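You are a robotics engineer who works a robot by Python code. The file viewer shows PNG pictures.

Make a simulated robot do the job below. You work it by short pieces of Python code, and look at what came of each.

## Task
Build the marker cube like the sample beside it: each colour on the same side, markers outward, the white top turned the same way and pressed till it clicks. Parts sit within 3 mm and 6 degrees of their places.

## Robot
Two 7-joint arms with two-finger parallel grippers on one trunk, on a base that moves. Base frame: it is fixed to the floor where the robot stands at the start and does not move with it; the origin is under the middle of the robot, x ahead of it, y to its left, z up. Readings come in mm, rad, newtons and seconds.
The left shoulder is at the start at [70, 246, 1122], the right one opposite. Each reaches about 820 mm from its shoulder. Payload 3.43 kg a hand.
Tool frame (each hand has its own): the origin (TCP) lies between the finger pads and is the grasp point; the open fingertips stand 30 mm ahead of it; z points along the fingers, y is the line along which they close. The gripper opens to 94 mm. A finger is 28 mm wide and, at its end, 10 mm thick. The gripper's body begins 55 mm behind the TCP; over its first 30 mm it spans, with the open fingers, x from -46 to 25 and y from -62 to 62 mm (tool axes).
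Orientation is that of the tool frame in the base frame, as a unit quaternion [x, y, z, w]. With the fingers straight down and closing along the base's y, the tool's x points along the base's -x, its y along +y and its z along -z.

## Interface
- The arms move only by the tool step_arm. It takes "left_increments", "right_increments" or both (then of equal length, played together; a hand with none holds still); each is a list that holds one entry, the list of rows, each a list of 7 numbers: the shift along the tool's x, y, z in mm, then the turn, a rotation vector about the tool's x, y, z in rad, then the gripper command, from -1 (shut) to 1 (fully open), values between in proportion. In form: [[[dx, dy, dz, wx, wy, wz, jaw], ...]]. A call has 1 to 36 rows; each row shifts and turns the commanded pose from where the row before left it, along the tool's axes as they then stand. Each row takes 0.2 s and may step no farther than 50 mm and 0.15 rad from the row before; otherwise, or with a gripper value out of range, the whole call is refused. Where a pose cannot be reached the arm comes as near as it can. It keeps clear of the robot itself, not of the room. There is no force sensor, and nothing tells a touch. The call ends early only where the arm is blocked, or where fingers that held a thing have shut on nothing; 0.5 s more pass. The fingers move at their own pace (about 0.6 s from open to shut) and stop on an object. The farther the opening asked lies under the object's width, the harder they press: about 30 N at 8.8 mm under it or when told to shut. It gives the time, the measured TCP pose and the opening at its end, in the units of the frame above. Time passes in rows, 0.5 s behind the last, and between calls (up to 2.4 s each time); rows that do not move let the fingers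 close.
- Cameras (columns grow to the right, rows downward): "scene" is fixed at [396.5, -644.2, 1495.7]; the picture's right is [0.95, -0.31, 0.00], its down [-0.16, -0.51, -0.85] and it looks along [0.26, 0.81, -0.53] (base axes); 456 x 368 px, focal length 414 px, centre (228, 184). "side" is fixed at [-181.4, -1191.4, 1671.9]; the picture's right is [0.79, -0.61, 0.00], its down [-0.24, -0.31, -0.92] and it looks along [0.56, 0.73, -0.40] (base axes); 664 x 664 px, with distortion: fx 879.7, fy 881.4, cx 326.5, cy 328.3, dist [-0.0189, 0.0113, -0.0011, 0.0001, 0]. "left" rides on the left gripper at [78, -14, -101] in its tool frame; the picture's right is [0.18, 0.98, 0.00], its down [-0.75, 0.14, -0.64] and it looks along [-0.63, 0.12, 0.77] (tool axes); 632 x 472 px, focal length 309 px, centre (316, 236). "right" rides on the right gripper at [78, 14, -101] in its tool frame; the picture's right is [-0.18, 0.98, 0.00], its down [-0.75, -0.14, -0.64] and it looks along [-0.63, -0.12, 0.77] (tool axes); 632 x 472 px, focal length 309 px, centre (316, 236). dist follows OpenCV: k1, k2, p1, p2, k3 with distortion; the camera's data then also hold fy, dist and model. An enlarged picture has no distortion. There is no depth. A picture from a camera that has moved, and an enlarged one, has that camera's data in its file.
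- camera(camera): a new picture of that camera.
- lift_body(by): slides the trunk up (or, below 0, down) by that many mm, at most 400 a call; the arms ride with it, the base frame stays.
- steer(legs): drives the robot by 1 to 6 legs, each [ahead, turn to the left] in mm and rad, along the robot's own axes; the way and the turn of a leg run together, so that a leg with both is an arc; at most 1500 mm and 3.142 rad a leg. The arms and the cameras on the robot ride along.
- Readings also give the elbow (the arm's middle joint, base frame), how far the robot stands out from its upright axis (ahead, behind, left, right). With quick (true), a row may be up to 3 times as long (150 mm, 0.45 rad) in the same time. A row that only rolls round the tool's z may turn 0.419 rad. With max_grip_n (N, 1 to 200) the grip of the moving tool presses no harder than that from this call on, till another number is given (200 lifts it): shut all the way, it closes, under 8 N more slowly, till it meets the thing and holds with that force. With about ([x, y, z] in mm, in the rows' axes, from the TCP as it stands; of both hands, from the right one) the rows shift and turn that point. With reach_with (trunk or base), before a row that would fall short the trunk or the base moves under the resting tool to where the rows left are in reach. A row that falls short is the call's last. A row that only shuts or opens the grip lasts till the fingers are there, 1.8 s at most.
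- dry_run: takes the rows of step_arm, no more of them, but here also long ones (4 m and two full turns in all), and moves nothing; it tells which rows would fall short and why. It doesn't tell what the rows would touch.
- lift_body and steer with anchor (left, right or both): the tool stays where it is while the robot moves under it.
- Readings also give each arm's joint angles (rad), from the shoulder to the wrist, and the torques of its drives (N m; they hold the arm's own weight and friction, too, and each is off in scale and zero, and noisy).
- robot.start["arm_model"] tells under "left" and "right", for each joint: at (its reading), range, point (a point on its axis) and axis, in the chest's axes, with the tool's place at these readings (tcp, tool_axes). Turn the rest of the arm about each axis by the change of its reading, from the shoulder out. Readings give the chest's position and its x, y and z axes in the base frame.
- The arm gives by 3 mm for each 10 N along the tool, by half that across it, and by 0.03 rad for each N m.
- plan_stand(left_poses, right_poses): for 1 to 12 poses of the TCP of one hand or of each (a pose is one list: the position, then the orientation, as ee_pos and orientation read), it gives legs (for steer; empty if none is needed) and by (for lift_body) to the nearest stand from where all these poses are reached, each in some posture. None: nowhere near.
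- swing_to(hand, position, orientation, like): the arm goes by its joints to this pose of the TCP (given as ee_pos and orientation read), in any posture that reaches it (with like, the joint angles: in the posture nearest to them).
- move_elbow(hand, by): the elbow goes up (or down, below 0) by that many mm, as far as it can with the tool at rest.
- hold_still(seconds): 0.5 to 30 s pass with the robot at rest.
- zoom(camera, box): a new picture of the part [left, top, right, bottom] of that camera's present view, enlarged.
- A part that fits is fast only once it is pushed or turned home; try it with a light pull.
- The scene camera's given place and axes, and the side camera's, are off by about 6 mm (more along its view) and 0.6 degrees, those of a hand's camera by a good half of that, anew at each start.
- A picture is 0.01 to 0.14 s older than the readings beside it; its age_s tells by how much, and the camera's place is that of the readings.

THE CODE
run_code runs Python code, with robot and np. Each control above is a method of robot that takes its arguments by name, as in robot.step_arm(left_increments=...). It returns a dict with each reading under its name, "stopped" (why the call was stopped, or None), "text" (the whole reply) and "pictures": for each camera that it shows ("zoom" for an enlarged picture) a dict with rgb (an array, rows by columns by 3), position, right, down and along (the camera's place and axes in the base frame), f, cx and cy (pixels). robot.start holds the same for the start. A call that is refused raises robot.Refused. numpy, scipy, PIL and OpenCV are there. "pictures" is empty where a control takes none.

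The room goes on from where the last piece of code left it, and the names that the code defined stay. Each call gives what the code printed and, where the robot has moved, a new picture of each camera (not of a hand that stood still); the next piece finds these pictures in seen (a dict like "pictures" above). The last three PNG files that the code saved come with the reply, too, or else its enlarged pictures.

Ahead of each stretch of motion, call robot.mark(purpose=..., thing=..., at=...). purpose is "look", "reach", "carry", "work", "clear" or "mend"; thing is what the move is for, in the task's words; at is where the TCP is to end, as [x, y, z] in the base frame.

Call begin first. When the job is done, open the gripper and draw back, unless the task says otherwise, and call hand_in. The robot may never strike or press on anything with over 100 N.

Request:
begin()

```text
The code runs in /workdir/runs/start0.
t: 0.0
left_ee_pos: [495.3, 220.4, 1117.8]
left_orientation: [0.0, 1.0, -0.001, -0.001]
left_gripper_width: 94.0
left_joint angles: [2.78, 0.403, 0.424, 1.665, -0.052, -1.571, 0.906]
left_joint torques: [12.17, -1.93, 3.83, -5.78, -0.3, -0.08, 0.14]
left_elbow: [192.1, 348.6, 1366.6]
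right_ee_pos: [401.7, -135.2, 1207.7]
right_orientation: [0.0, 1.0, 0.0, 0.001]
right_gripper_width: 94.3
right_joint angles: [2.803, 0.559, 0.918, 1.761, 0.038, -1.967, 1.511]
right_joint torques: [9.47, -0.96, 4.59, -5.2, -0.05, 0.01, -0.03]
right_elbow: [174.9, -381.0, 1357.3]
trunk travel left (down, up): [-702.0, 138.0]
robot x, y, heading: [-2.4, -0.6, -0.0]
stands out: [556.0, 272.0, 422.0, 457.0]
chest position: [-0.0, -0.5, 1122.2]
chest axes: [[1.0, 0.0, -0.0001], [0.0, 1.0, 0.0], [0.0001, 0.0, 1.0]]
at 0 s; pictures: scene, right, left, side
```

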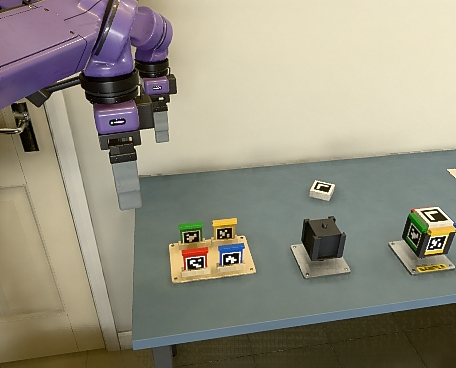

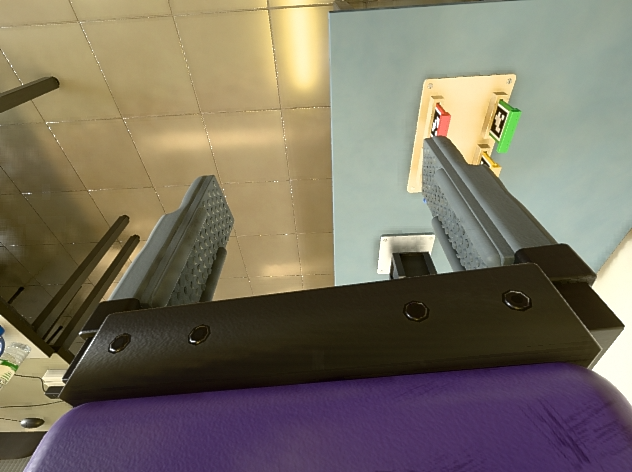

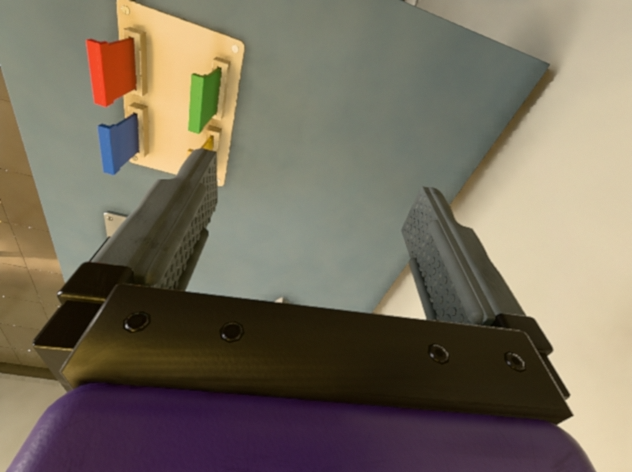

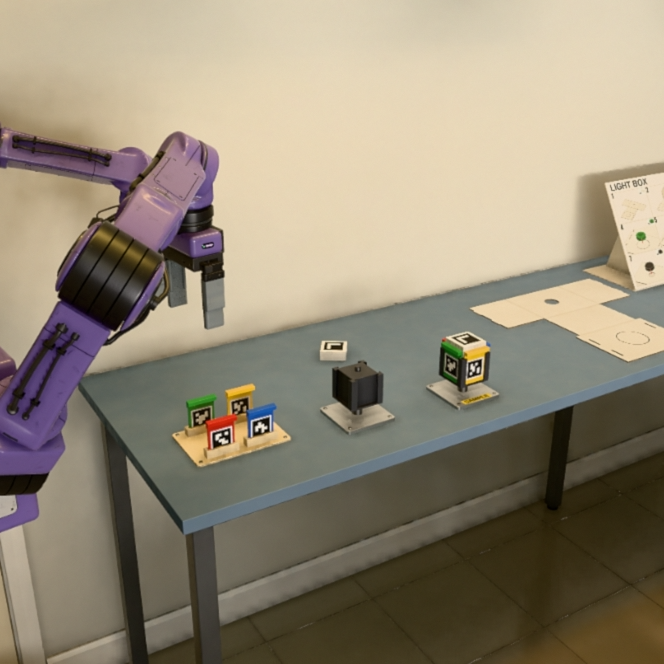

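```python
from PIL import Image
import json
print(robot.start.keys())
print(robot.start['arm_model'])
def save(p,name):
    Image.fromarray(p['rgb']).save(name)
Z={}
def zoom(cam,box,name):
    r=robot.zoom(camera=cam,box=box)
    p=r['pictures']['zoom']; Z[name]=p; save(p,name+'.png')
    print(name,p['rgb'].shape,{k:v for k,v in p.items() if k!='rgb'})
    return p
zoom('side',[410,315,520,425],'s_sample')
zoom('side',[300,330,410,440],'s_core')
zoom('side',[165,360,295,490],'s_rack')
for k,p in robot.start['pictures'].items(): print(k,{a:b for a,b in p.items() if a!='rgb'})
```

```text
dict_keys(['stopped', 'text', 't', 'left_ee_pos', 'left_orientation', 'left_gripper_width', 'left_joint angles', 'left_joint torques', 'left_elbow', 'right_ee_pos', 'right_orientation', 'right_gripper_width', 'right_joint angles', 'right_joint torques', 'right_elbow', 'trunk travel left (down, up)', 'robot x, y, heading', 'stands out', 'chest position', 'chest axes', 'pictures', 'arm_model'])
{'left': {'at': [2.78083, 0.40265, 0.42412, 1.66574, -0.05323, -1.57027, 0.90548], 'range': [[-1.15192, 2.96706], [-0.40143, 2.56563], [-2.56563, 2.56563], [0.03491, 2.51327], [-2.86234, 2.86234], [-2.86234, 2.86234], [-3.00197, 3.00197]], 'point': [[69.9, 177.1, 0.1], [69.9, 246.3, 0.1], [98.1, 280.3, 74.9], [190.8, 348.5, 244.3], [296.6, 314.7, 242.3], [495.6, 220.5, 185.1], [495.5, 220.5, 130.1]], 'axis': [[0.0, -1.0, 0.0], [-0.9357, 0.0, 0.3528], [-0.3246, -0.3918, -0.8609], [0.259, 0.8386, -0.4793], [-0.8748, 0.414, 0.2516], [-0.6804, -0.5343, 0.5016], [0.0016, 0.0006, 1.0]], 'slides': [False, False, False, False, False, False, False], 'tcp': [495.3, 220.4, -4.9], 'tool_axes': [[-1.0, -0.0002, 0.0016], [-0.0002, 1.0, -0.0006], [-0.0016, -0.0006, -1.0]]}, 'right': {'at': [2.80317, 0.55868, 0.91787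, 1.76104, 0.03927, -1.96646, 1.51093], 'range': [[-1.15192, 2.96706], [-0.40143, 2.56563], [-2.56563, 2.56563], [0.03491, 2.51327], [-2.86234, 2.86234], [-2.86234, 2.86234], [-3.00197, 3.00197]], 'point': [[69.9, -177.1, 0.1], [69.9, -246.3, 0.1], [94.3, -292.3, 69.6], [172.5, -379.8, 237.5], [253.9, -309.9, 266.2], [401.0, -136.7, 275.5], [401.1, -136.7, 220.5]], 'axis': [[0.0, -1.0, 0.0], [0.9433, 0.0, -0.3319], [0.2815, -0.5301, 0.7999], [-0.6424, 0.5152, 0.5674], [0.6468, 0.7616, 0.0407], [0.8653, -0.0514, -0.4985], [0.0019, 0.0008, -1.0]], 'slides': [False, False, False, False, False, False, False], 'tcp': [401.4, -136.6, 85.5], 'tool_axes': [[-1.0, 0.0, -0.0019], [0.0, 1.0, 0.0008], [0.0019, 0.0008, -1.0]]}}
s_sample (664, 664, 3) {'position': array([ -181.4, -1191.4,  1671.9]), 'right': array([ 0.7929, -0.6094,  0.    ]), 'down': array([-0.2417, -0.3145, -0.918 ]), 'along': array([ 0.5594,  0.7278, -0.3967]), 'f': 5297.0, 'cx': -503.0, 'cy': 80.7, 'age_s': 0.073}
s_core (664, 664, 3) {'position': array([ -181.4, -1191.4,  1671.9]), 'right': array([ 0.7929, -0.6094,  0.    ]), 'down': array([-0.2417, -0.3145, -0.918 ]), 'along': array([ 0.5594,  0.7278, -0.3967]), 'f': 5305.0, 'cx': 159.8, 'cy': -9.8, 'age_s': 0.073}
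s_rack (664, 664, 3) {'position': array([ -181.4, -1191.4,  1671.9]), 'right': array([ 0.7929, -0.6094,  0.    ]), 'down': array([-0.2417, -0.3145, -0.918 ]), 'along': array([ 0.5594,  0.7278, -0.3967]), 'f': 4486.2, 'cx': 824.8, 'cy': -161.2, 'age_s': 0.073}
scene {'position': array([ 396.5, -644.2, 1495.7]), 'right': array([ 0.9516, -0.3073,  0.    ]), 'down': array([-0.1632, -0.5053, -0.8473]), 'along': array([ 0.2604,  0.8063, -0.531 ]), 'f': 413.6, 'cx': 228.0, 'cy': 184.0, 'age_s': 0.098}
right {'position': array([ 325.4, -123.5, 1308.1]), 'right': array([1.847e-01, 9.828e-01, 2.000e-04]), 'down': array([ 0.7523, -0.1415,  0.6434]), 'along': array([ 0.6323, -0.1187, -0.7655]), 'f': 309.3, 'cx': 316.0, 'cy': 236.0, 'age_s': 0.037}
left {'position': array([ 418.3,  205.1, 1216.7]), 'right': array([-0.1825,  0.9832, -0.0016]), 'down': array([0.7551, 0.1412, 0.6403]), 'along': array([ 0.6297,  0.1157, -0.7682]), 'f': 309.3, 'cx': 316.0, 'cy': 236.0, 'age_s': 0.019}
side {'position': array([ -181.4, -1191.4,  1671.9]), 'right': array([ 0.7929, -0.6094,  0.    ]), 'down': array([-0.2417, -0.3145, -0.918 ]), 'along': array([ 0.5594,  0.7278, -0.3967]), 'f': 879.7, 'cx': 326.5, 'cy': 328.3, 'fy': 881.4, 'dist': array([-0.0189,  0.0113, -0.0011,  0.0001,  0.    ]), 'model': 'radial', 'age_s': 0.073}
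at 0 s; pictures: s_sample.png, s_core.png, s_rack.png
```

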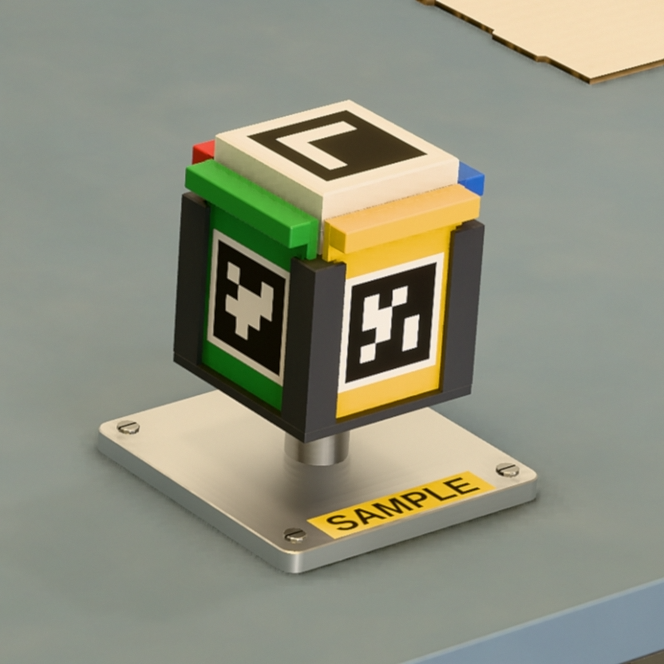

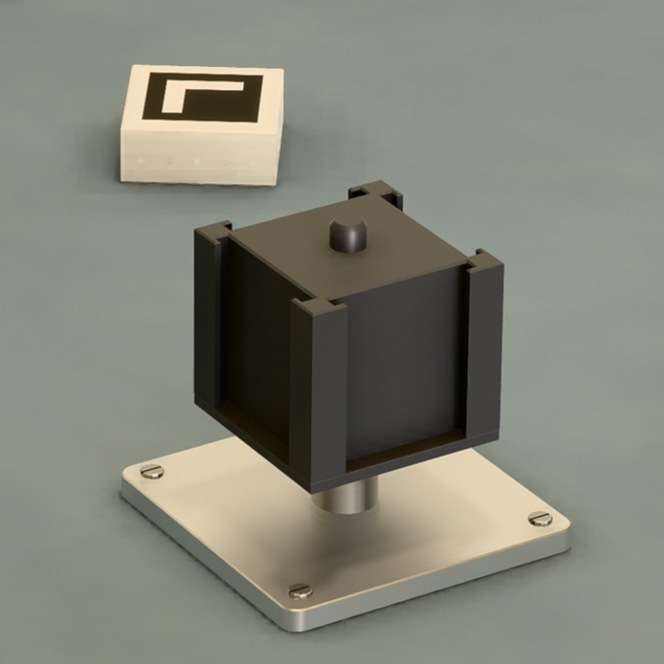

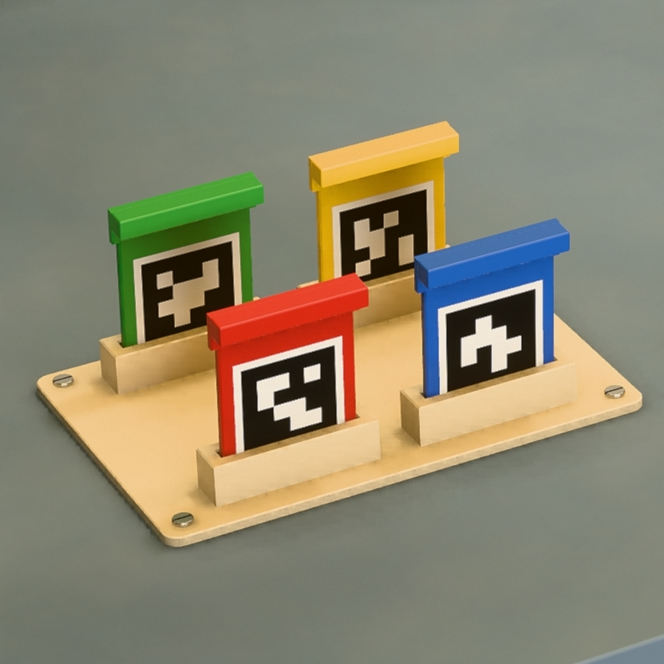

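```python
zoom('scene',[380,195,456,280],'c_sample')
zoom('scene',[280,200,362,282],'c_core')
zoom('scene',[162,200,262,292],'c_rack')
```

```text
c_sample (368, 456, 3) {'position': array([ 396.5, -644.2, 1495.7]), 'right': array([ 0.9516, -0.3073,  0.    ]), 'down': array([-0.1632, -0.5053, -0.8473]), 'along': array([ 0.2604,  0.8063, -0.531 ]), 'f': 1790.5, 'cx': -531.1, 'cy': -47.6, 'age_s': 0.098}
c_core (368, 456, 3) {'position': array([ 396.5, -644.2, 1495.7]), 'right': array([ 0.9516, -0.3073,  0.    ]), 'down': array([-0.1632, -0.5053, -0.8473]), 'along': array([ 0.2604,  0.8063, -0.531 ]), 'f': 1856.0, 'cx': -189.4, 'cy': -71.8, 'age_s': 0.098}
c_rack (368, 456, 3) {'position': array([ 396.5, -644.2, 1495.7]), 'right': array([ 0.9516, -0.3073,  0.    ]), 'down': array([-0.1632, -0.5053, -0.8473]), 'along': array([ 0.2604,  0.8063, -0.531 ]), 'f': 1654.3, 'cx': 292.0, 'cy': -64.0, 'age_s': 0.098}
at 0 s; pictures: c_sample.png, c_core.png, c_rack.png
```

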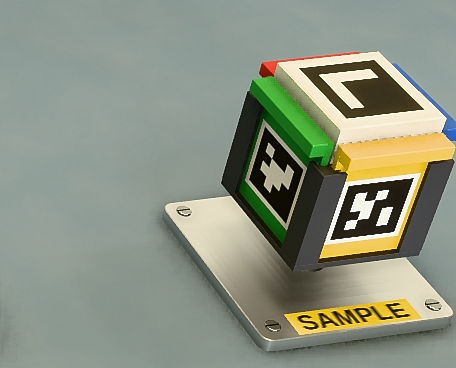

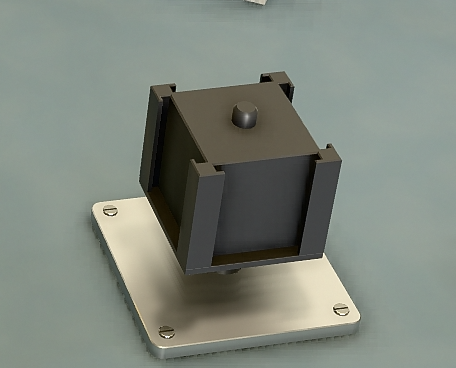

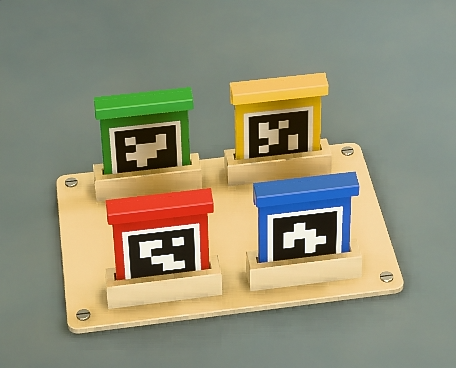

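```python
def ray(p,uv):
    d=p['along']+p['right']*(uv[0]-p['cx'])/p['f']+p['down']*(uv[1]-p['cy'])/p['f']
    return np.array(p['position'],float),d/np.linalg.norm(d)
def proj(p,X):
    X=np.atleast_2d(X)-p['position']
    z=X@p['along']
    return np.stack([p['cx']+p['f']*(X@p['right'])/z,p['cy']+p['f']*(X@p['down'])/z],1)
def tri(*obs):
    A=np.zeros((3,3));b=np.zeros(3);R=[]
    for p,uv in obs:
        o,d=ray(p,uv);M=np.eye(3)-np.outer(d,d);A+=M;b+=M@o;R.append((o,M))
    X=np.linalg.solve(A,b)
    return X,[float(np.linalg.norm(M@(X-o))) for o,M in R]
def onz(p,uv,z):
    o,d=ray(p,uv);return o+d*(z-o[2])/d[2]
np.set_printoptions(precision=2,suppress=True,linewidth=150)
pairs={'core screwL':('core',(152,470),(110,209)),'core screwF':('core',(301,591),(166.5,331)),'core screwR':('core',(540,517.5),(341.5,309)),
'peg top':('core',(348,221),(244.5,108)),
'smp screwL':('sample',(128,426),(183.5,210)),'smp screwF':('sample',(295,534),(272.5,325)),'smp screwR':('sample',(508,468.5),(433,305)),
'rack L':('rack',(63,380),(71,181.5)),'rack F':('rack',(182.5,519),(83,314)),'rack R':('rack',(615,391),(386,276)),
'smp top L':('sample',(215.5,135),(275,63)),'smp top B':('sample',(350,100),(378,52)),'smp top F':('sample',(323,196),(338,129)),'smp top R':('sample',(458,157),(446,117)),
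}
for k,(n,a,b) in pairs.items():
    print(k,*tri((Z['s_'+n],a),(Z['c_'+n],b)))
zoom('scene',[284,160,360,221],'c_top')
zoom('left',[70,0,270,200],'l_rack')
zoom('right',[360,60,560,290],'r_rack')
```

```text
core screwL [816.81 101.97 779.93] [6.689108026684542, 6.689108026684614]
core screwF [796.27  -6.84 788.82] [6.874139060524604, 6.874139060524428]
core screwR [889.   -24.12 793.36] [8.718999473879467, 8.718999473879315]
peg top [858.79  46.24 885.58] [7.444626902479683, 7.444626902479687]
smp screwL [1048.03   16.36  797.8 ] [10.731195936714512, 10.731195936714178]
smp screwF [1021.74  -91.91  809.72] [10.309500251560248, 10.309500251559866]
smp screwR [1099.23 -117.77  823.04] [11.027953804007621, 11.027953804007765]
rack L [515.08 202.48 778.19] [2.0046559304836595, 2.0046559304836533]
rack F [496.55  75.79 784.1 ] [2.699268647444997, 2.6992686474451135]
rack R [679.14  54.91 781.89] [4.940784349497467, 4.940784349497578]
smp top L [1057.1    -9.82  920.5 ] [10.736179115351456, 10.736179115351504]
smp top B [1100.51  -32.84  932.18] [11.844292877066605, 11.844292877066565]
smp top F [1040.15  -77.24  927.29] [10.411526013760241, 10.411526013760088]
smp top R [1080.53 -100.92  940.98] [11.502877259156689, 11.502877259156103]
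c_top (368, 456, 3) {'position': array([ 396.5, -644.2, 1495.7]), 'right': array([ 0.95, -0.31,  0.  ]), 'down': array([-0.16, -0.51, -0.85]), 'along': array([ 0.26,  0.81, -0.53]), 'f': 2481.4, 'cx': -336.0, 'cy': 145.0, 'age_s': 0.098}
l_rack (472, 632, 3) {'position': array([ 418.3,  205.1, 1216.7]), 'right': array([-0.18,  0.98, -0.  ]), 'down': array([0.76, 0.14, 0.64]), 'along': array([ 0.63,  0.12, -0.77]), 'f': 730.0, 'cx': 660.6, 'cy': 557.0, 'age_s': 0.019}
r_rack (472, 632, 3) {'position': array([ 325.4, -123.5, 1308.1]), 'right': array([0.18, 0.98, 0.  ]), 'down': array([ 0.75, -0.14,  0.64]), 'along': array([ 0.63, -0.12, -0.77]), 'f': 634.8, 'cx': 20.5, 'cy': 361.2, 'age_s': 0.037}
at 0 s; pictures: c_top.png, l_rack.png, r_rack.png
```

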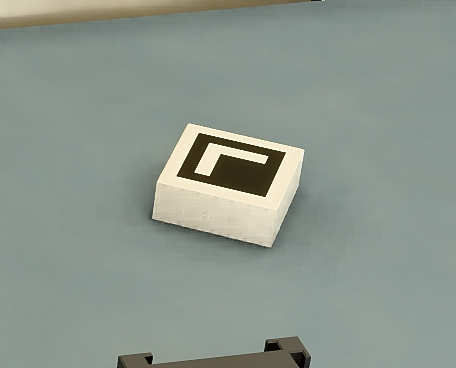

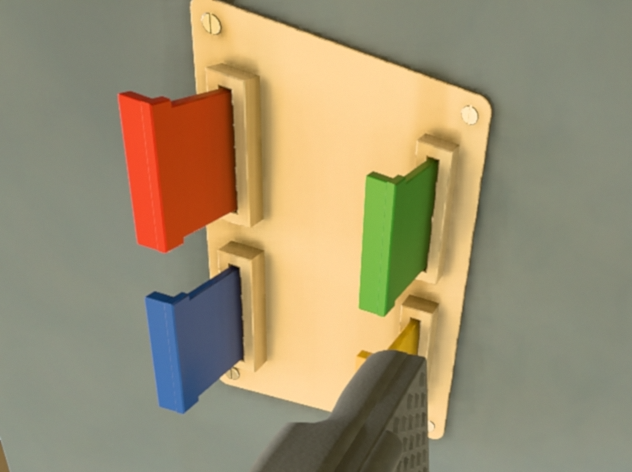

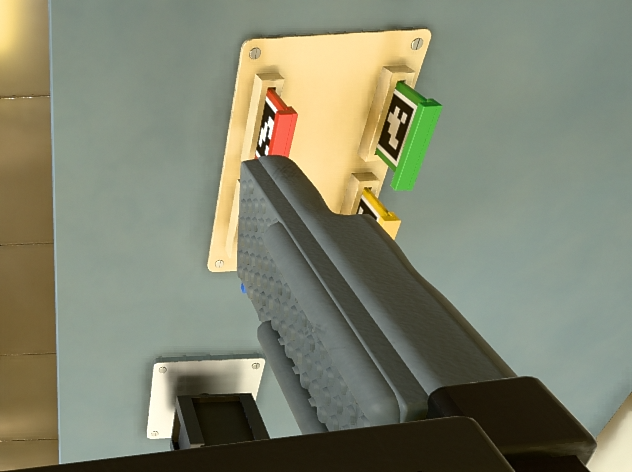

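```python
def zoom(cam,box,name,show=True):
    r=robot.zoom(camera=cam,box=[float(b) for b in box])
    p=r['pictures']['zoom']; p['cam']=cam; Z[name]=p
    if show: save(p,name+'.png')
    return p
for k in Z: Z[k]['cam']={'s':'side','c':'scene','l':'left','r':'right'}[k[0]]
zoom('side',[140,225,250,335],'s_fing')
zoom('scene',[90,100,190,215],'c_fing')
zoom('side',[328,355,388,415],'s_core2')
print(robot.plan_stand(left_poses=[[550,150,870,0,1,0,0],[850,45,960,0,1,0,0],[950,290,810,0,1,0,0]]))
print(robot.plan_stand(right_poses=[[550,150,870,0,1,0,0],[850,45,960,0,1,0,0],[950,290,810,0,1,0,0]]))
```

```text
{'stopped': None, 'text': 'legs: [[0.0, -0.559], [707.5, 0.0], [0.0, 0.559]]\nby: -100.0', 'legs': [[0.0, -0.559], [707.5, 0.0], [0.0, 0.559]], 'by': -100.0, 'pictures': {}}
{'stopped': None, 'text': 'legs: [[0.0, -0.291], [783.0, 0.0], [0.0, 1.862]]\nby: -100.0', 'legs': [[0.0, -0.291], [783.0, 0.0], [0.0, 1.862]], 'by': -100.0, 'pictures': {}}
at 0 s; pictures: scene, side, s_fing.png, c_fing.png, s_core2.png
```

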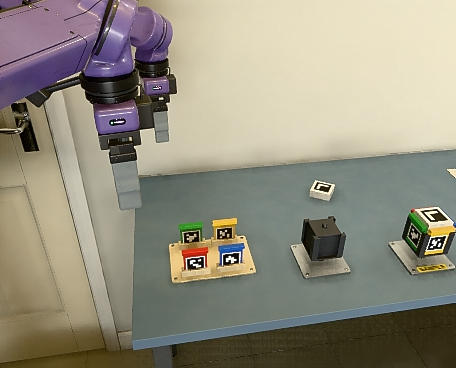

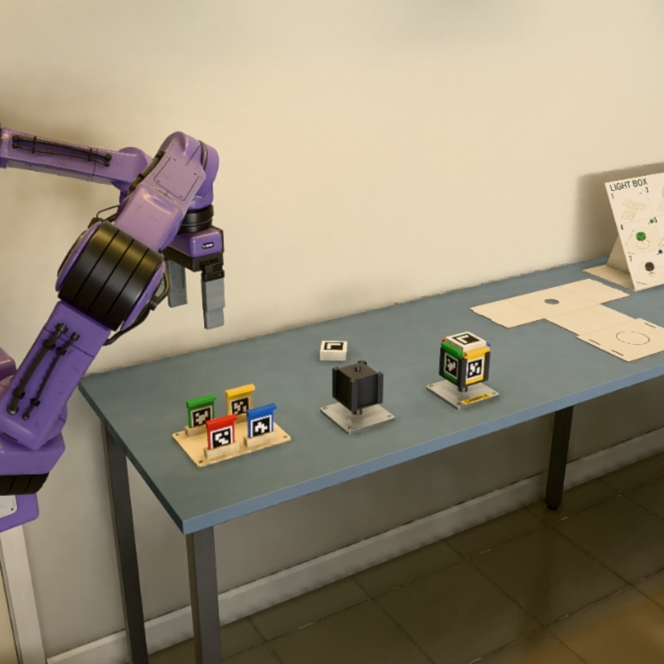

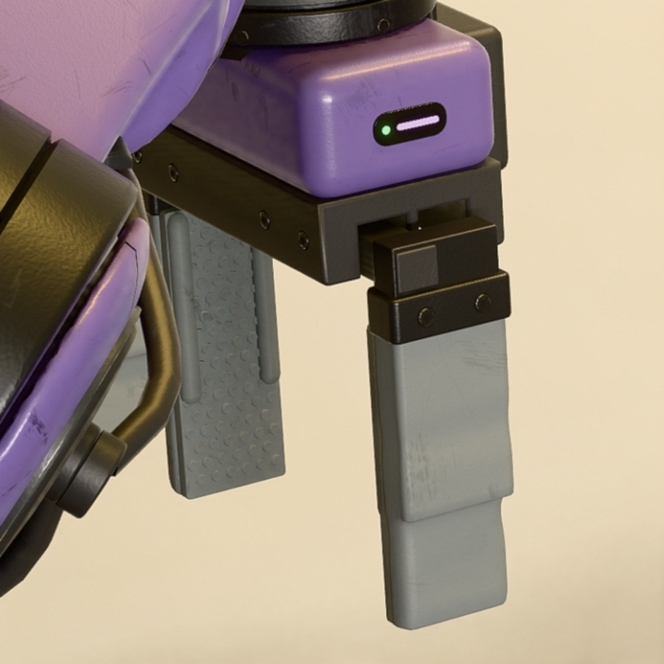

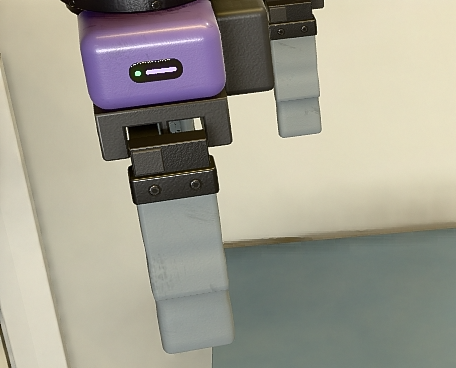

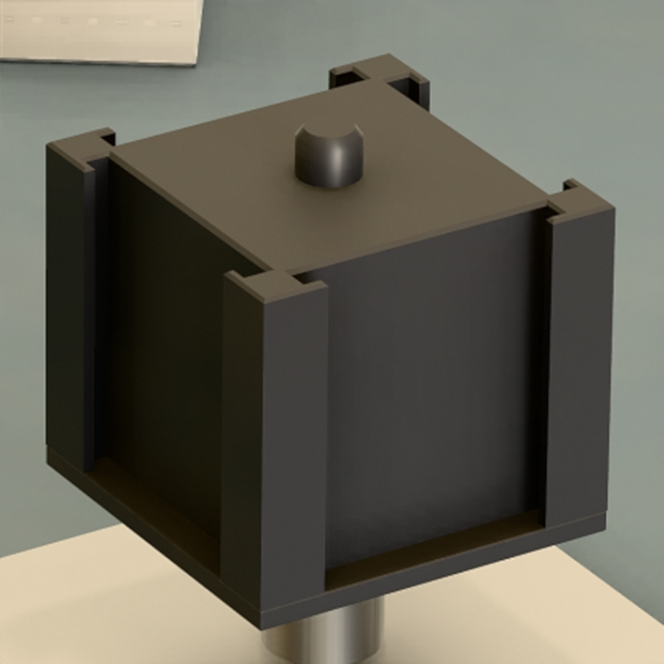

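```python
import cv2
from PIL import ImageDraw
from scipy.spatial.transform import Rotation as Rot
from scipy.optimize import least_squares
S=robot.start['pictures']
for k in S: S[k]['cam']=k
def tiles(items,name,half=16,sc=8,cols=5):
    # items: (pic,(u,v),label): crops round a guess, cross at the guess
    T=2*half*sc
    rows=(len(items)+cols-1)//cols
    im=Image.new('RGB',(T*min(cols,len(items)),T*rows))
    for i,(p,uv,lab) in enumerate(items):
        M=np.array([[1/sc,0,uv[0]-half+0.5/sc-0.5],[0,1/sc,uv[1]-half+0.5/sc-0.5]])
        t=cv2.warpAffine(p['rgb'],M,(T,T),flags=cv2.INTER_CUBIC|cv2.WARP_INVERSE_MAP)
        t=Image.fromarray(t);d=ImageDraw.Draw(t);c=T//2
        for a,b in [((c-14,c),(c-4,c)),((c+4,c),(c+14,c)),((c,c-14),(c,c-4)),((c,c+4),(c,c+14))]: d.line([a,b],fill=(255,0,255))
        d.text((2,2),lab,fill=(255,0,255))
        im.paste(t,((i%cols)*T,(i//cols)*T))
    im.save(name)
zoom('side',[130,470,240,580],'s_tF')
zoom('side',[40,330,150,440],'s_tB',False)
zoom('scene',[100,305,176,366],'c_tF',False)
zoom('right',[280,0,385,79],'r_tF',False)
zoom('left',[490,25,595,104],'l_tB',False)
zoom('right',[355,215,460,294],'r_core')
zoom('left',[80,190,185,269],'l_core',False)
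def mosaic(names,out,h=400):
    ims=[Image.fromarray(Z[n]['rgb']) for n in names]
    W=sum(i.width for i in ims);im=Image.new('RGB',(W,max(i.height for i in ims)));x=0
    for n,i in zip(names,ims): im.paste(i,(x,0));print(n,x);x+=i.width
    im.save(out)
mosaic(['c_tF','r_tF','l_core'],'m.png')
```

```text
c_tF 0
r_tF 456
l_core 1088
at 0 s; pictures: s_tF.png, r_core.png, m.png
```

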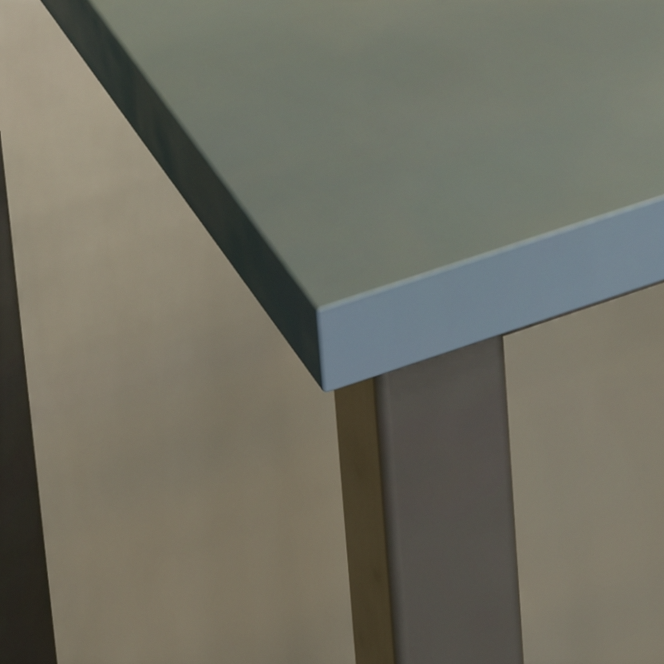

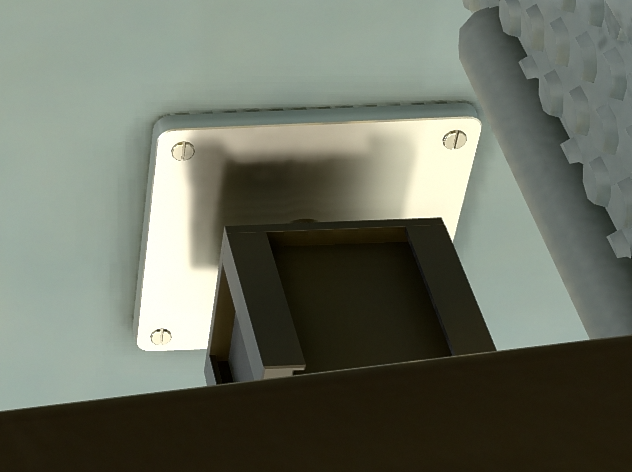

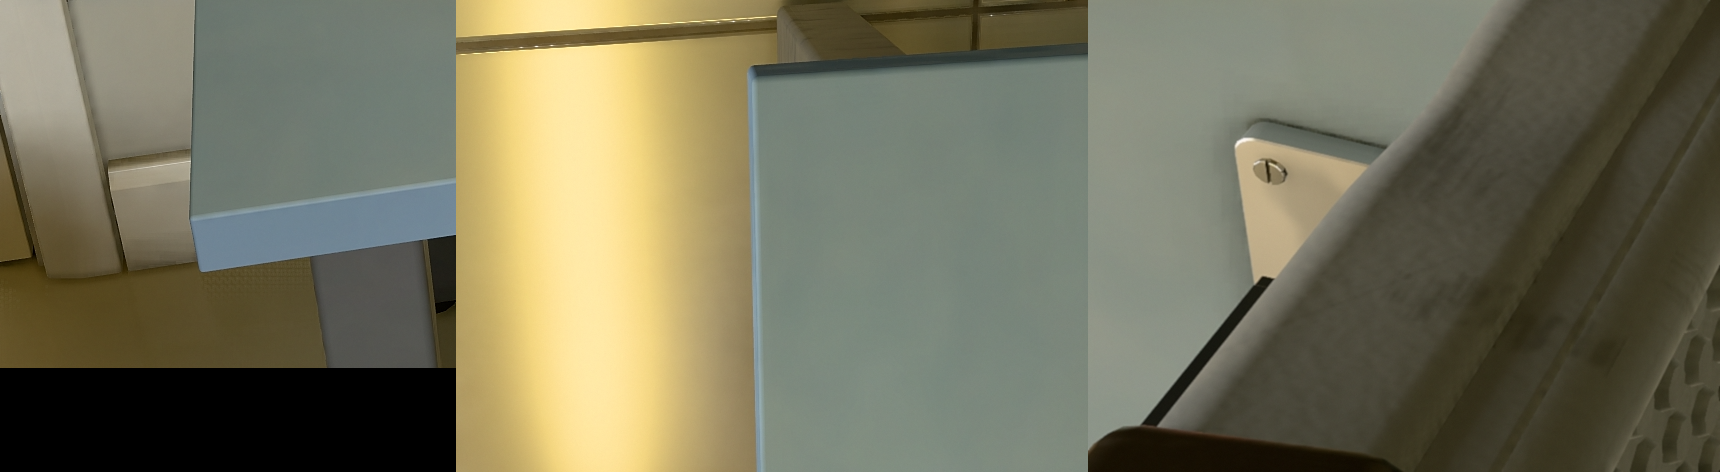

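```python
CAMS=['side','scene','left','right']
def corr(p,c):
    # c: 6 numbers in camera axes (rotvec, shift)
    R=np.stack([p['right'],p['down'],p['along']],1)
    U,_,Vt=np.linalg.svd(R);R=U@Vt
    R2=R@Rot.from_rotvec(c[:3]).as_matrix()
    q=dict(p);q['right'],q['down'],q['along']=R2.T;q['position']=np.array(p['position'])+R@c[3:]
    return q
OB={
'cF':[('s_core',301,591),('c_core',166.5,331),('r_core',183,151),('l_core',181.5,171)],
'cL':[('s_core',152,470),('c_core',110,209),('r_core',455,140)],
'cR':[('s_core',540,517.5),('c_core',341.5,309),('r_core',161,337)],
'rL':[('s_rack',63,380),('c_rack',71,181.5),('l_rack',470,115),('r_rack',417,43.5)],
'rF':[('s_rack',182.5,519),('c_rack',83,314),('l_rack',210.5,23.5),('r_rack',254.5,53)],
'rR':[('s_rack',615,391),('c_rack',386,276),('l_rack',233,373),('r_rack',219.5,263.5)],
'sL':[('s_sample',128,426),('c_sample',183.5,210)],'sF':[('s_sample',295,534),('c_sample',272.5,325)],'sR':[('s_sample',508,468.5),('c_sample',433,305)],
'tF':[('s_tF',320,309),('c_tF',193,218),('r_tF',300,77)],
'peg':[('s_core',348,221),('c_core',244.5,108)],
'wL':[('s_sample',215.5,135),('c_sample',275,63)],'wB':[('s_sample',350,100),('c_sample',378,52)],'wF':[('s_sample',323,196),('c_sample',338,129)],'wR':[('s_sample',458,157),('c_sample',446,117)],
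'topFL':[('s_core',121,129),('c_top',157,182)],'topFR':[('s_core',278,134),('c_top',277,208)],'topBR':[('s_core',284,69),('c_top',304,149)],'topBL':[('s_core',133,65),('c_top',188.5,124)],
'fl1':[('s_fing',187,500)],'fl2':[('s_fing',286,474)],
'fr':[('c_fing',198,348)],'fl3':[('c_fing',299.5,135.5),('s_fing',455,616)],
}
KN={'fl1':[495.3-14,220.4+47,1087.8],'fl2':[495.3+14,220.4+47,1087.8],'fr':[401.7,-135.2-57,1177.7],'fl3':[495.3,220.4-57,1087.8]}
names=list(OB)
X0=np.array([KN[n] if n in KN else tri(*[(Z[a],(u,v)) for a,u,v in OB[n]])[0] for n in names])
def res(x,verbose=False):
    C=dict(zip(CAMS,x[:24].reshape(4,6)));X=dict(zip(names,x[24:].reshape(-1,3)));r=[]
    for k in CAMS:
        s=1 if k in('side','scene') else .55
        r+=list(C[k][:3]/(0.008*s))+list(C[k][3:]/(np.array([5,5,9])*s))
    for n in names:
        for a,u,v in OB[n]:
            e=proj(corr(Z[a],C[Z[a]['cam']]),X[n])[0]-(u,v);r+=list(e/1.0)
            if verbose: print(n,a,e,end='; ')
        if verbose: print(X[n])
        if n in KN: r+=list((X[n]-KN[n])/1.0)
    for a,b in [('cF','cL'),('cF','cR'),('cF','sF'),('cF','sL'),('cF','sR'),('rL','rF'),('rR','rF'),('wL','wB'),('wL','wF'),('wL','wR'),('topFL','topFR'),('topFL','topBR'),('topFL','topBL')]:
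        r.append((X[a][2]-X[b][2])/0.1)
    return np.array(r)
s=least_squares(res,np.r_[np.zeros(24),X0.ravel()],x_scale='jac')
res(s.x,True);print(s.cost);np.set_printoptions(precision=4);print(s.x[:24].reshape(4,6))
cov=np.linalg.inv(s.jac.T@s.jac);print(np.sqrt(np.diag(cov))[24:42].reshape(-1,3))
CC=dict(zip(CAMS,s.x[:24].reshape(4,6)));XP=dict(zip(names,s.x[24:].reshape(-1,3)))
np.set_printoptions(precision=2)
def P(n): 
    p=Z[n] if isinstance(n,str) else n
    return corr(p,CC[p['cam']])
zt=XP['tF'][2]
print('table',onz(P(S['left']),(549,64),zt),onz(P(S['side']),(663,366),zt),onz(P(S['scene']),(455,294),zt),onz(P(S['right']),(335,280),zt))
print('legs',onz(P(S['side']),(553,508),0))
```

```text
cF s_core [-1.38  4.08]; cF c_core [-2.59 -7.7 ]; cF r_core [-1.86  1.92]; cF l_core [-0.96  1.95]; [778.89  84.14 788.92]
cL s_core [8.13 0.  ]; cL c_core [-3.76 -2.39]; cL r_core [ 1.88 -6.06]; [791.19 186.8  788.98]
cR s_core [-2.33  5.11]; cR c_core [-0.61 -8.29]; cR r_core [-2.79  4.45]; [877.71  74.36 788.86]
rL s_rack [16.68 -2.19]; rL c_rack [-13.43   1.79]; rL l_rack [ 8.02 -3.57]; rL r_rack [-0.95 -6.43]; [482.16 283.05 785.99]
rF s_rack [11.61  0.44]; rF c_rack [-14.22  -4.2 ]; rF l_rack [1.31 1.03]; rF r_rack [ 1.04 -4.52]; [469.78 158.43 785.95]
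rR s_rack [5.54 0.81]; rR c_rack [-6.04 -4.92]; rR l_rack [ 0.15 -1.1 ]; rR r_rack [-0.37 -1.41]; [656.11 140.19 785.92]
sL s_sample [0.62 2.24]; sL c_sample [-0.32 -3.09]; [1044.43  126.84  788.93]
sF s_sample [-3.66  7.29]; sF c_sample [ 6.78 -7.9 ]; [1033.08   23.88  788.96]
sR s_sample [-4.52  7.68]; sR c_sample [ 7.86 -8.59]; [1131.09   13.67  788.95]
tF s_tF [17.56  9.67]; tF c_tF [-21.32  -9.75]; tF r_tF [4.15 2.95]; [358.07  14.38 772.19]
peg s_core [7.69 6.48]; peg c_core [ -9.03 -11.21]; [811.93  95.14 918.37]
wL s_sample [1.83 0.12]; wL c_sample [-2.3  -0.58]; [963.34  -1.99 981.43]
wB s_sample [-0.81  0.63]; wB c_sample [ 1.14 -0.6 ]; [1019.03   -7.95  981.43]
wF s_sample [-4.04  1.06]; wF c_sample [ 5.14 -0.43]; [956.74 -59.35 981.43]
wR s_sample [-6.55  2.59]; wR c_sample [ 8.4  -2.06]; [1012.77  -64.3   981.43]
topFL s_core [-2.96 -0.88]; topFL c_top [3.54 2.27]; [1016.23  541.9   728.42]
topFR s_core [-2.36 -0.36]; topFR c_top [2.81 1.3 ]; [1068.64  495.31  728.42]
topBR s_core [-0.21 -4.08]; topBR c_top [-0.52  4.87]; [1114.44  551.66  728.41]
topBL s_core [-1.4  -5.29]; topBL c_top [0.75 6.9 ]; [1062.46  597.99  728.41]
fl1 s_fing [-0.08 -2.37]; [ 479.81  265.06 1081.03]
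fl2 s_fing [-2.08 -1.79]; [ 513.75  262.86 1082.22]
fr c_fing [2.14 4.26]; [ 397.4  -185.72 1188.59]
fl3 c_fing [48.33 64.59]; fl3 s_fing [-32.01 -30.68]; [ 498.93  138.13 1088.99]
8478.655376199922
[[ -0.0097  -0.0466  -0.0027  21.0956 -52.5939 -40.5488]
 [  0.0685  -0.0359  -0.0113 -12.8996  29.5415  64.2272]
 [ -0.0311   0.0983   0.0477 112.1942   8.8828 -17.7528]
 [  0.0189   0.0814   0.0168  81.3011 -22.6199  -6.673 ]]
[[2.1031 1.8089 2.1148]
 [2.1755 2.0305 2.1169]
 [2.5753 1.9119 2.1169]
 [1.1679 2.0897 1.9953]
 [1.1293 1.8064 1.9933]
 [1.6706 1.8134 1.9948]]
table [421.33 718.06 772.19] [1584.69 -106.82  772.19] [1077.05  -61.1   772.19] [898.37 -37.88 772.19]
legs [1806.95  351.36    0.  ]
at 0 s; pictures: none, as the robot has not moved
```

```python
OB['fr']=[('c_fing',198,348),('s_fing',455,616)];OB['fl3']=[('c_fing',299.5,135.5)]
KN={'fl1':[401.7-14,-135.2+47,1177.7],'fl2':[401.7+14,-135.2+47,1177.7],'fr':[401.7,-135.2-57,1177.7],'fl3':[495.3,220.4-57,1087.8]}
X0=np.array([KN[n] if n in KN else tri(*[(Z[a],(u,v)) for a,u,v in OB[n]])[0] for n in names])
s=least_squares(res,np.r_[np.zeros(24),X0.ravel()],x_scale='jac')
res(s.x,True);print(s.cost);np.set_printoptions(precision=4);print(s.x[:24].reshape(4,6))
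cov=np.linalg.inv(s.jac.T@s.jac);print(np.sqrt(np.diag(cov))[24:42].reshape(-1,3))
CC=dict(zip(CAMS,s.x[:24].reshape(4,6)));XP=dict(zip(names,s.x[24:].reshape(-1,3)))
np.set_printoptions(precision=2)
zt=XP['tF'][2]
print('table',onz(P(S['left']),(549,64),zt),onz(P(S['side']),(663,366),zt),onz(P(S['scene']),(455,294),zt),onz(P(S['right']),(335,280),zt))
print('legs',onz(P(S['side']),(553,508),0))
```

```text
cF s_core [-0.37 -0.65]; cF c_core [-0.01  0.32]; cF r_core [-0.51  0.08]; cF l_core [0.09 0.08]; [761.34 -59.44 827.36]
cL s_core [0.29 0.02]; cL c_core [-0.08  0.43]; cL r_core [ 0.31 -0.14]; [773.29  32.28 827.36]
cR s_core [0.53 0.05]; cR c_core [-0.68 -0.54]; cR r_core [-0.12 -0.11]; [852.75 -71.18 827.35]
rL s_rack [ 0.15 -0.35]; rL c_rack [-0.08  0.41]; rL l_rack [-0.23  0.01]; rL r_rack [ 0.44 -0.21]; [492.44 129.06 823.53]
rF s_rack [0.6  0.18]; rF c_rack [0.04 0.64]; rF l_rack [ 0.54 -0.26]; rF r_rack [ 0.43 -0.42]; [477.83  17.46 823.53]
rR s_rack [-0.36 -0.28]; rR c_rack [ 0.32 -0.1 ]; rR l_rack [-0.55  0.11]; rR r_rack [0.14 0.  ]; [648.97  -4.29 823.52]
sL s_sample [ 0.16 -0.04]; sL c_sample [-0.25 -0.02]; [1007.82  -28.72  827.36]
sF s_sample [0.19 0.09]; sF c_sample [-0.23 -0.16]; [ 996.11 -120.2   827.36]
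sR s_sample [0.31 0.74]; sR c_sample [-0.23 -0.91]; [1087.32 -132.56  827.36]
tF s_tF [-0.16  0.33]; tF c_tF [-0.34 -0.36]; tF r_tF [-0.09  0.33]; [ 367.13 -112.28  817.3 ]
peg s_core [0.03 0.01]; peg c_core [-0.04 -0.03]; [811.6  -20.79 927.63]
wL s_sample [-0.72  0.18]; wL c_sample [1.03 0.05]; [1020.46  -49.9   942.1 ]
wB s_sample [0.19 0.  ]; wB c_sample [-0.26 -0.06]; [1078.16  -57.55  942.1 ]
wF s_sample [-0.92 -0.57]; wF c_sample [1.1  0.91]; [1013.35 -106.45  942.09]
wR s_sample [0.6 0.3]; wR c_sample [-0.71 -0.49]; [1071.55 -113.33  942.1 ]
topFL s_core [0.22 0.28]; topFL c_top [-0.22 -0.37]; [912.48 229.16 839.87]
topFR s_core [-0.74 -1.07]; topFR c_top [0.67 1.34]; [956.02 190.81 839.86]
topBR s_core [-0.13  0.12]; topBR c_top [ 0.18 -0.07]; [994.46 233.89 839.87]
topBL s_core [0.26 0.57]; topBL c_top [-0.21 -0.69]; [951.38 272.   839.87]
fl1 s_fing [-0.02 -0.03]; [ 387.73  -88.28 1177.57]
fl2 s_fing [-0.01 -0.04]; [ 415.69  -88.25 1177.57]
fr c_fing [ 0.19 -0.09]; fr s_fing [-0.03  0.07]; [ 401.36 -192.23 1177.87]
fl3 c_fing [-0.18  0.12]; [ 495.58  163.43 1087.93]
12.983094503614149
[[-0.0005  0.008   0.0047  0.3712 -0.1239  4.0248]
 [-0.0102 -0.0095 -0.0051 -2.3249  1.6945 -3.7795]
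 [-0.0011  0.0001  0.0012  1.1026 -0.5046 -0.9543]
 [ 0.0005  0.0021 -0.0013  0.3868  1.2957  2.8342]]
[[2.1251 1.8544 2.2691]
 [2.189  2.0514 2.2713]
 [2.5885 1.982  2.271 ]
 [1.1869 2.0411 2.1704]
 [1.144  1.7546 2.1682]
 [1.6832 1.8253 2.17  ]]
table [443.45 482.92 817.3 ] [1493.03 -264.14  817.3 ] [1042.73 -199.48  817.3 ] [ 873.19 -178.88  817.3 ]
legs [1871.98  239.88    0.  ]
at 0 s; pictures: none, as the robot has not moved
```

```python
zoom('side',[342,368,364,390],'s_d1')
zoom('scene',[300,210,346,247],'c_d1',False)
zoom('side',[436,328,496,388],'s_d2')
Image.fromarray(Z['c_d1']['rgb']).resize((912,736),Image.BICUBIC).save('c_d1x2.png')
for uv in [(53,82),(124,218),(135,238)]: print(onz(P(S['right']),uv,0))
```

```text
[  451.43 -1184.95     0.  ]
[ 1100.99 -1291.97     0.  ]
[ 1237.76 -1311.36     0.  ]
at 0 s; pictures: s_d1.png, s_d2.png, c_d1x2.png
```

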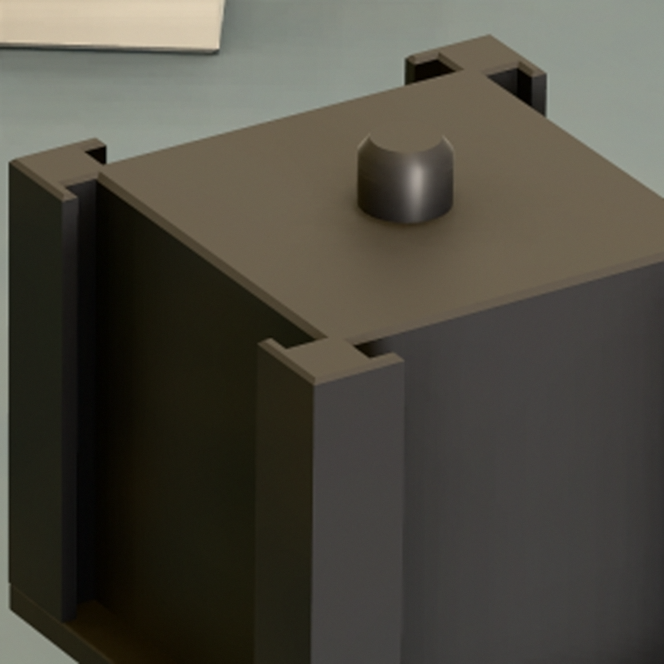

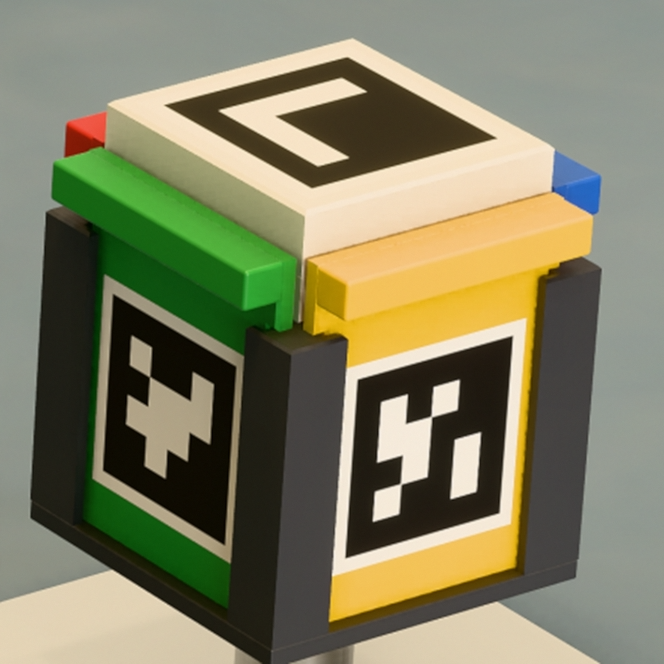

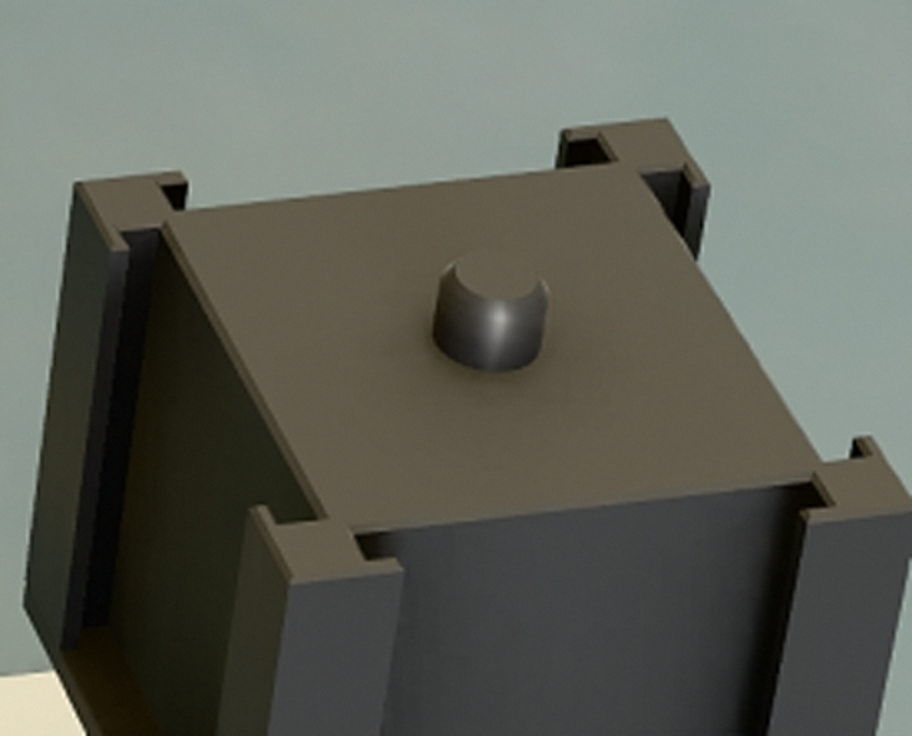

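```python
yaw0=np.radians(-7.35)
def Rz(a): return Rot.from_euler('z',a).as_matrix()
c0=(XP['cL']+XP['cR'])/2
def loc(X,c=None,a=None):
    c=c0 if c is None else c;a=yaw0 if a is None else a
    return Rz(a).T@(np.array(X)-[c[0],c[1],0])
for n,a,b in [('F',(264,303),(290,584)),('L',(46,146),(74,185)),('B',(389,53),(667,118)),('Flip',(328,286),(403,571)),('Rlip',(551,222),(806,522))]:
    X,e=tri((P('s_core2'),a),(P('c_d1'),(b[0]/2,b[1]/2)));print(n,loc(X),e)
for n,a,b,c in [('bF',(261,629),(185,275),(224,226)),('bL',(47,463),(139,184),(441,218))]:
    X,e=tri((P('s_core2'),a),(P('c_core'),b),(P('r_core'),c));print(n,loc(X),e)
def rect(p,O,ex,ey,w,h,sc=10,grid=5):
    # picture of plane O+ex*a+ey*b, a in +-w, b in +-h (b upward)
    a,b=np.meshgrid((np.arange(2*w*sc)+.5)/sc-w,h-(np.arange(2*h*sc)+.5)/sc)
    X=np.array(O)+a[...,None]*ex+b[...,None]*ey
    uv=proj(p,X.reshape(-1,3)).reshape(*a.shape,2).astype(np.float32)-0.5
    im=cv2.remap(p['rgb'],uv[...,0],uv[...,1],cv2.INTER_CUBIC)
    return im
def gridim(im,w,h,sc=10,grid=5,gamma=1.0):
    im=Image.fromarray((255*(im/255.)**gamma).astype(np.uint8));d=ImageDraw.Draw(im)
    for a in range(-(w//grid)*grid,w+1,grid):
        for b in range(-(h//grid)*grid,h+1,grid):
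            x,y=(a+w)*sc,(h-b)*sc;d.line([(x-2,y),(x+2,y)],fill=(0,255,255));d.line([(x,y-2),(x,y+2)],fill=(0,255,255))
        d.text(((a+w)*sc+2,0),str(a),fill=(255,0,255))
    for b in range(-(h//grid)*grid,h+1,grid): d.text((0,(h-b)*sc+1),str(b),fill=(255,0,255))
    return im
U,V,W=Rz(yaw0).T
zc=917.5
gridim(rect(P('s_core2'),[c0[0],c0[1],zc],U,V,45,45),45,45,gamma=.6).save('a.png')
gridim(rect(P('c_d1'),[c0[0],c0[1],zc],U,V,45,45),45,45,gamma=.6).save('b.png')
```

```text
F [-36.04 -36.04 917.63] [0.18723856215308596, 0.1872385621529388]
L [-35.8   36.47 916.97] [0.18001410862795114, 0.18001410862815084]
B [ 35.9   35.69 917.92] [0.3118513738409603, 0.3118513738410472]
Flip [-23.21 -36.14 917.62] [0.13799184081943938, 0.13799184081949994]
Rlip [ 22.56 -36.53 918.28] [0.2951936825165435, 0.2951936825164042]
bF [-36.08 -36.29 854.61] [0.14457798775020364, 0.17934207512417102, 0.10632914356198107]
bL [-35.91  35.39 854.15] [0.4652247943715209, 0.9737975123640602, 0.6560882003653175]
at 0 s; pictures: a.png, b.png
```

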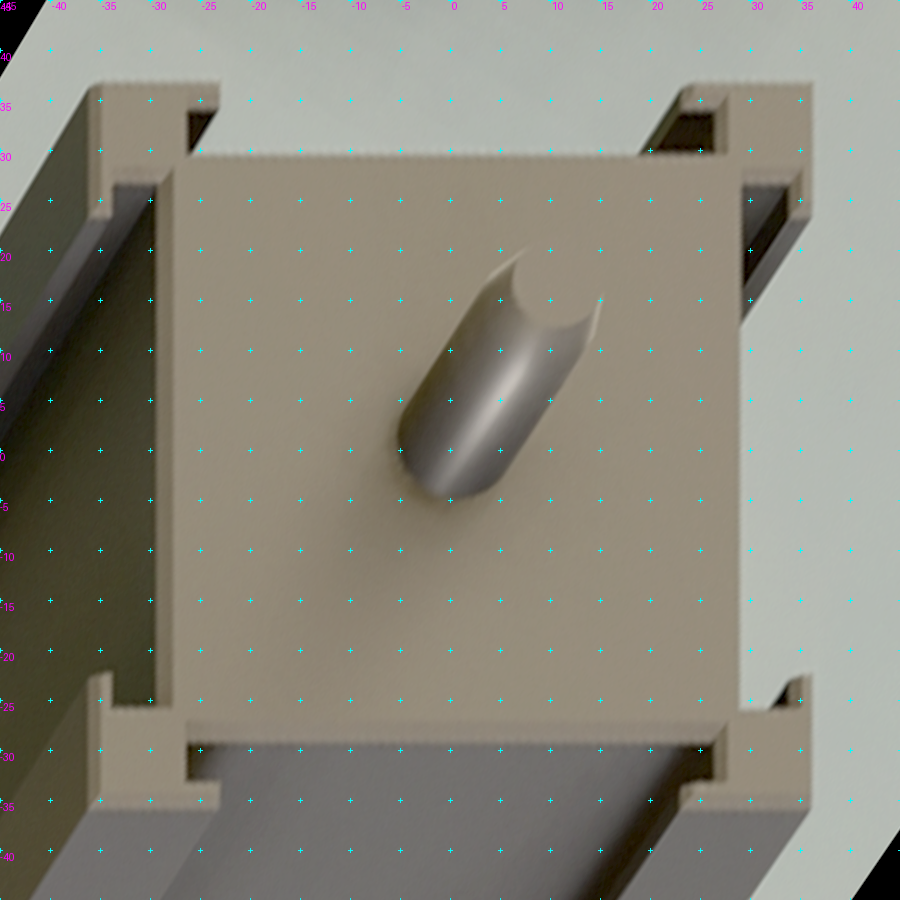

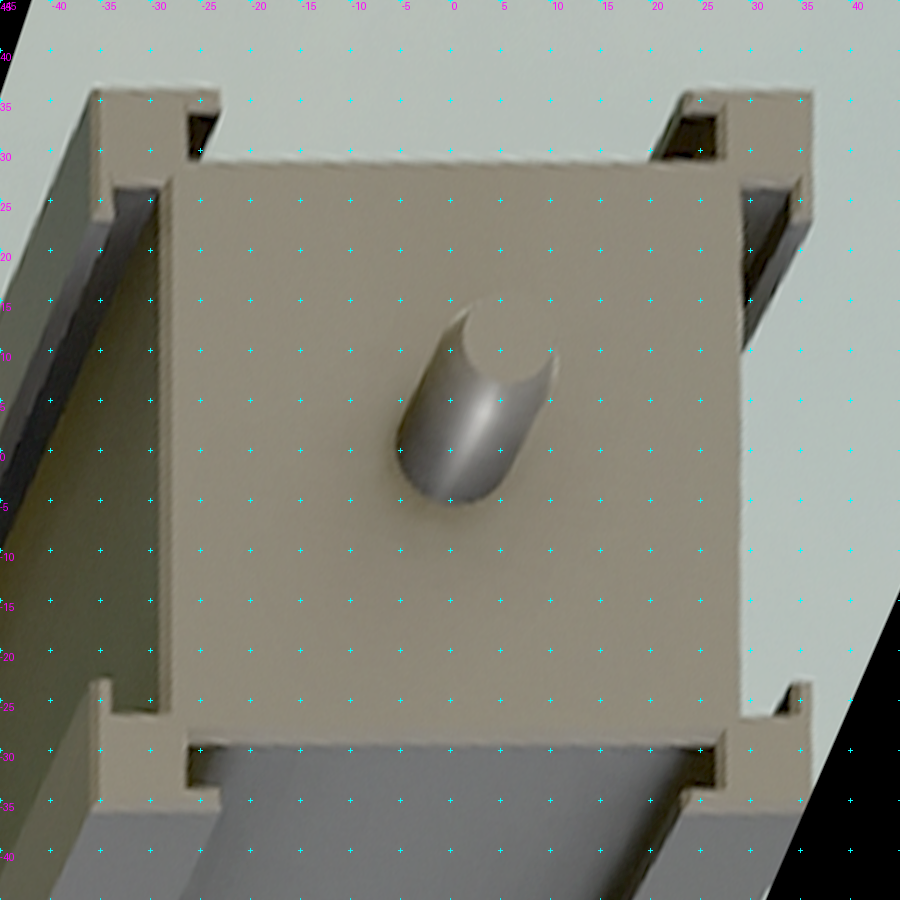

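```python
zoom('side',[196,405,250,459],'s_red')
zoom('left',[70,22,180,112],'l_red')
zoom('scene',[172,238,222,282],'c_red',False)
Image.fromarray(Z['c_red']['rgb']).resize((912,736),Image.BICUBIC).save('c_x2.png')
```

```text
at 0 s; pictures: s_red.png, l_red.png, c_x2.png
```

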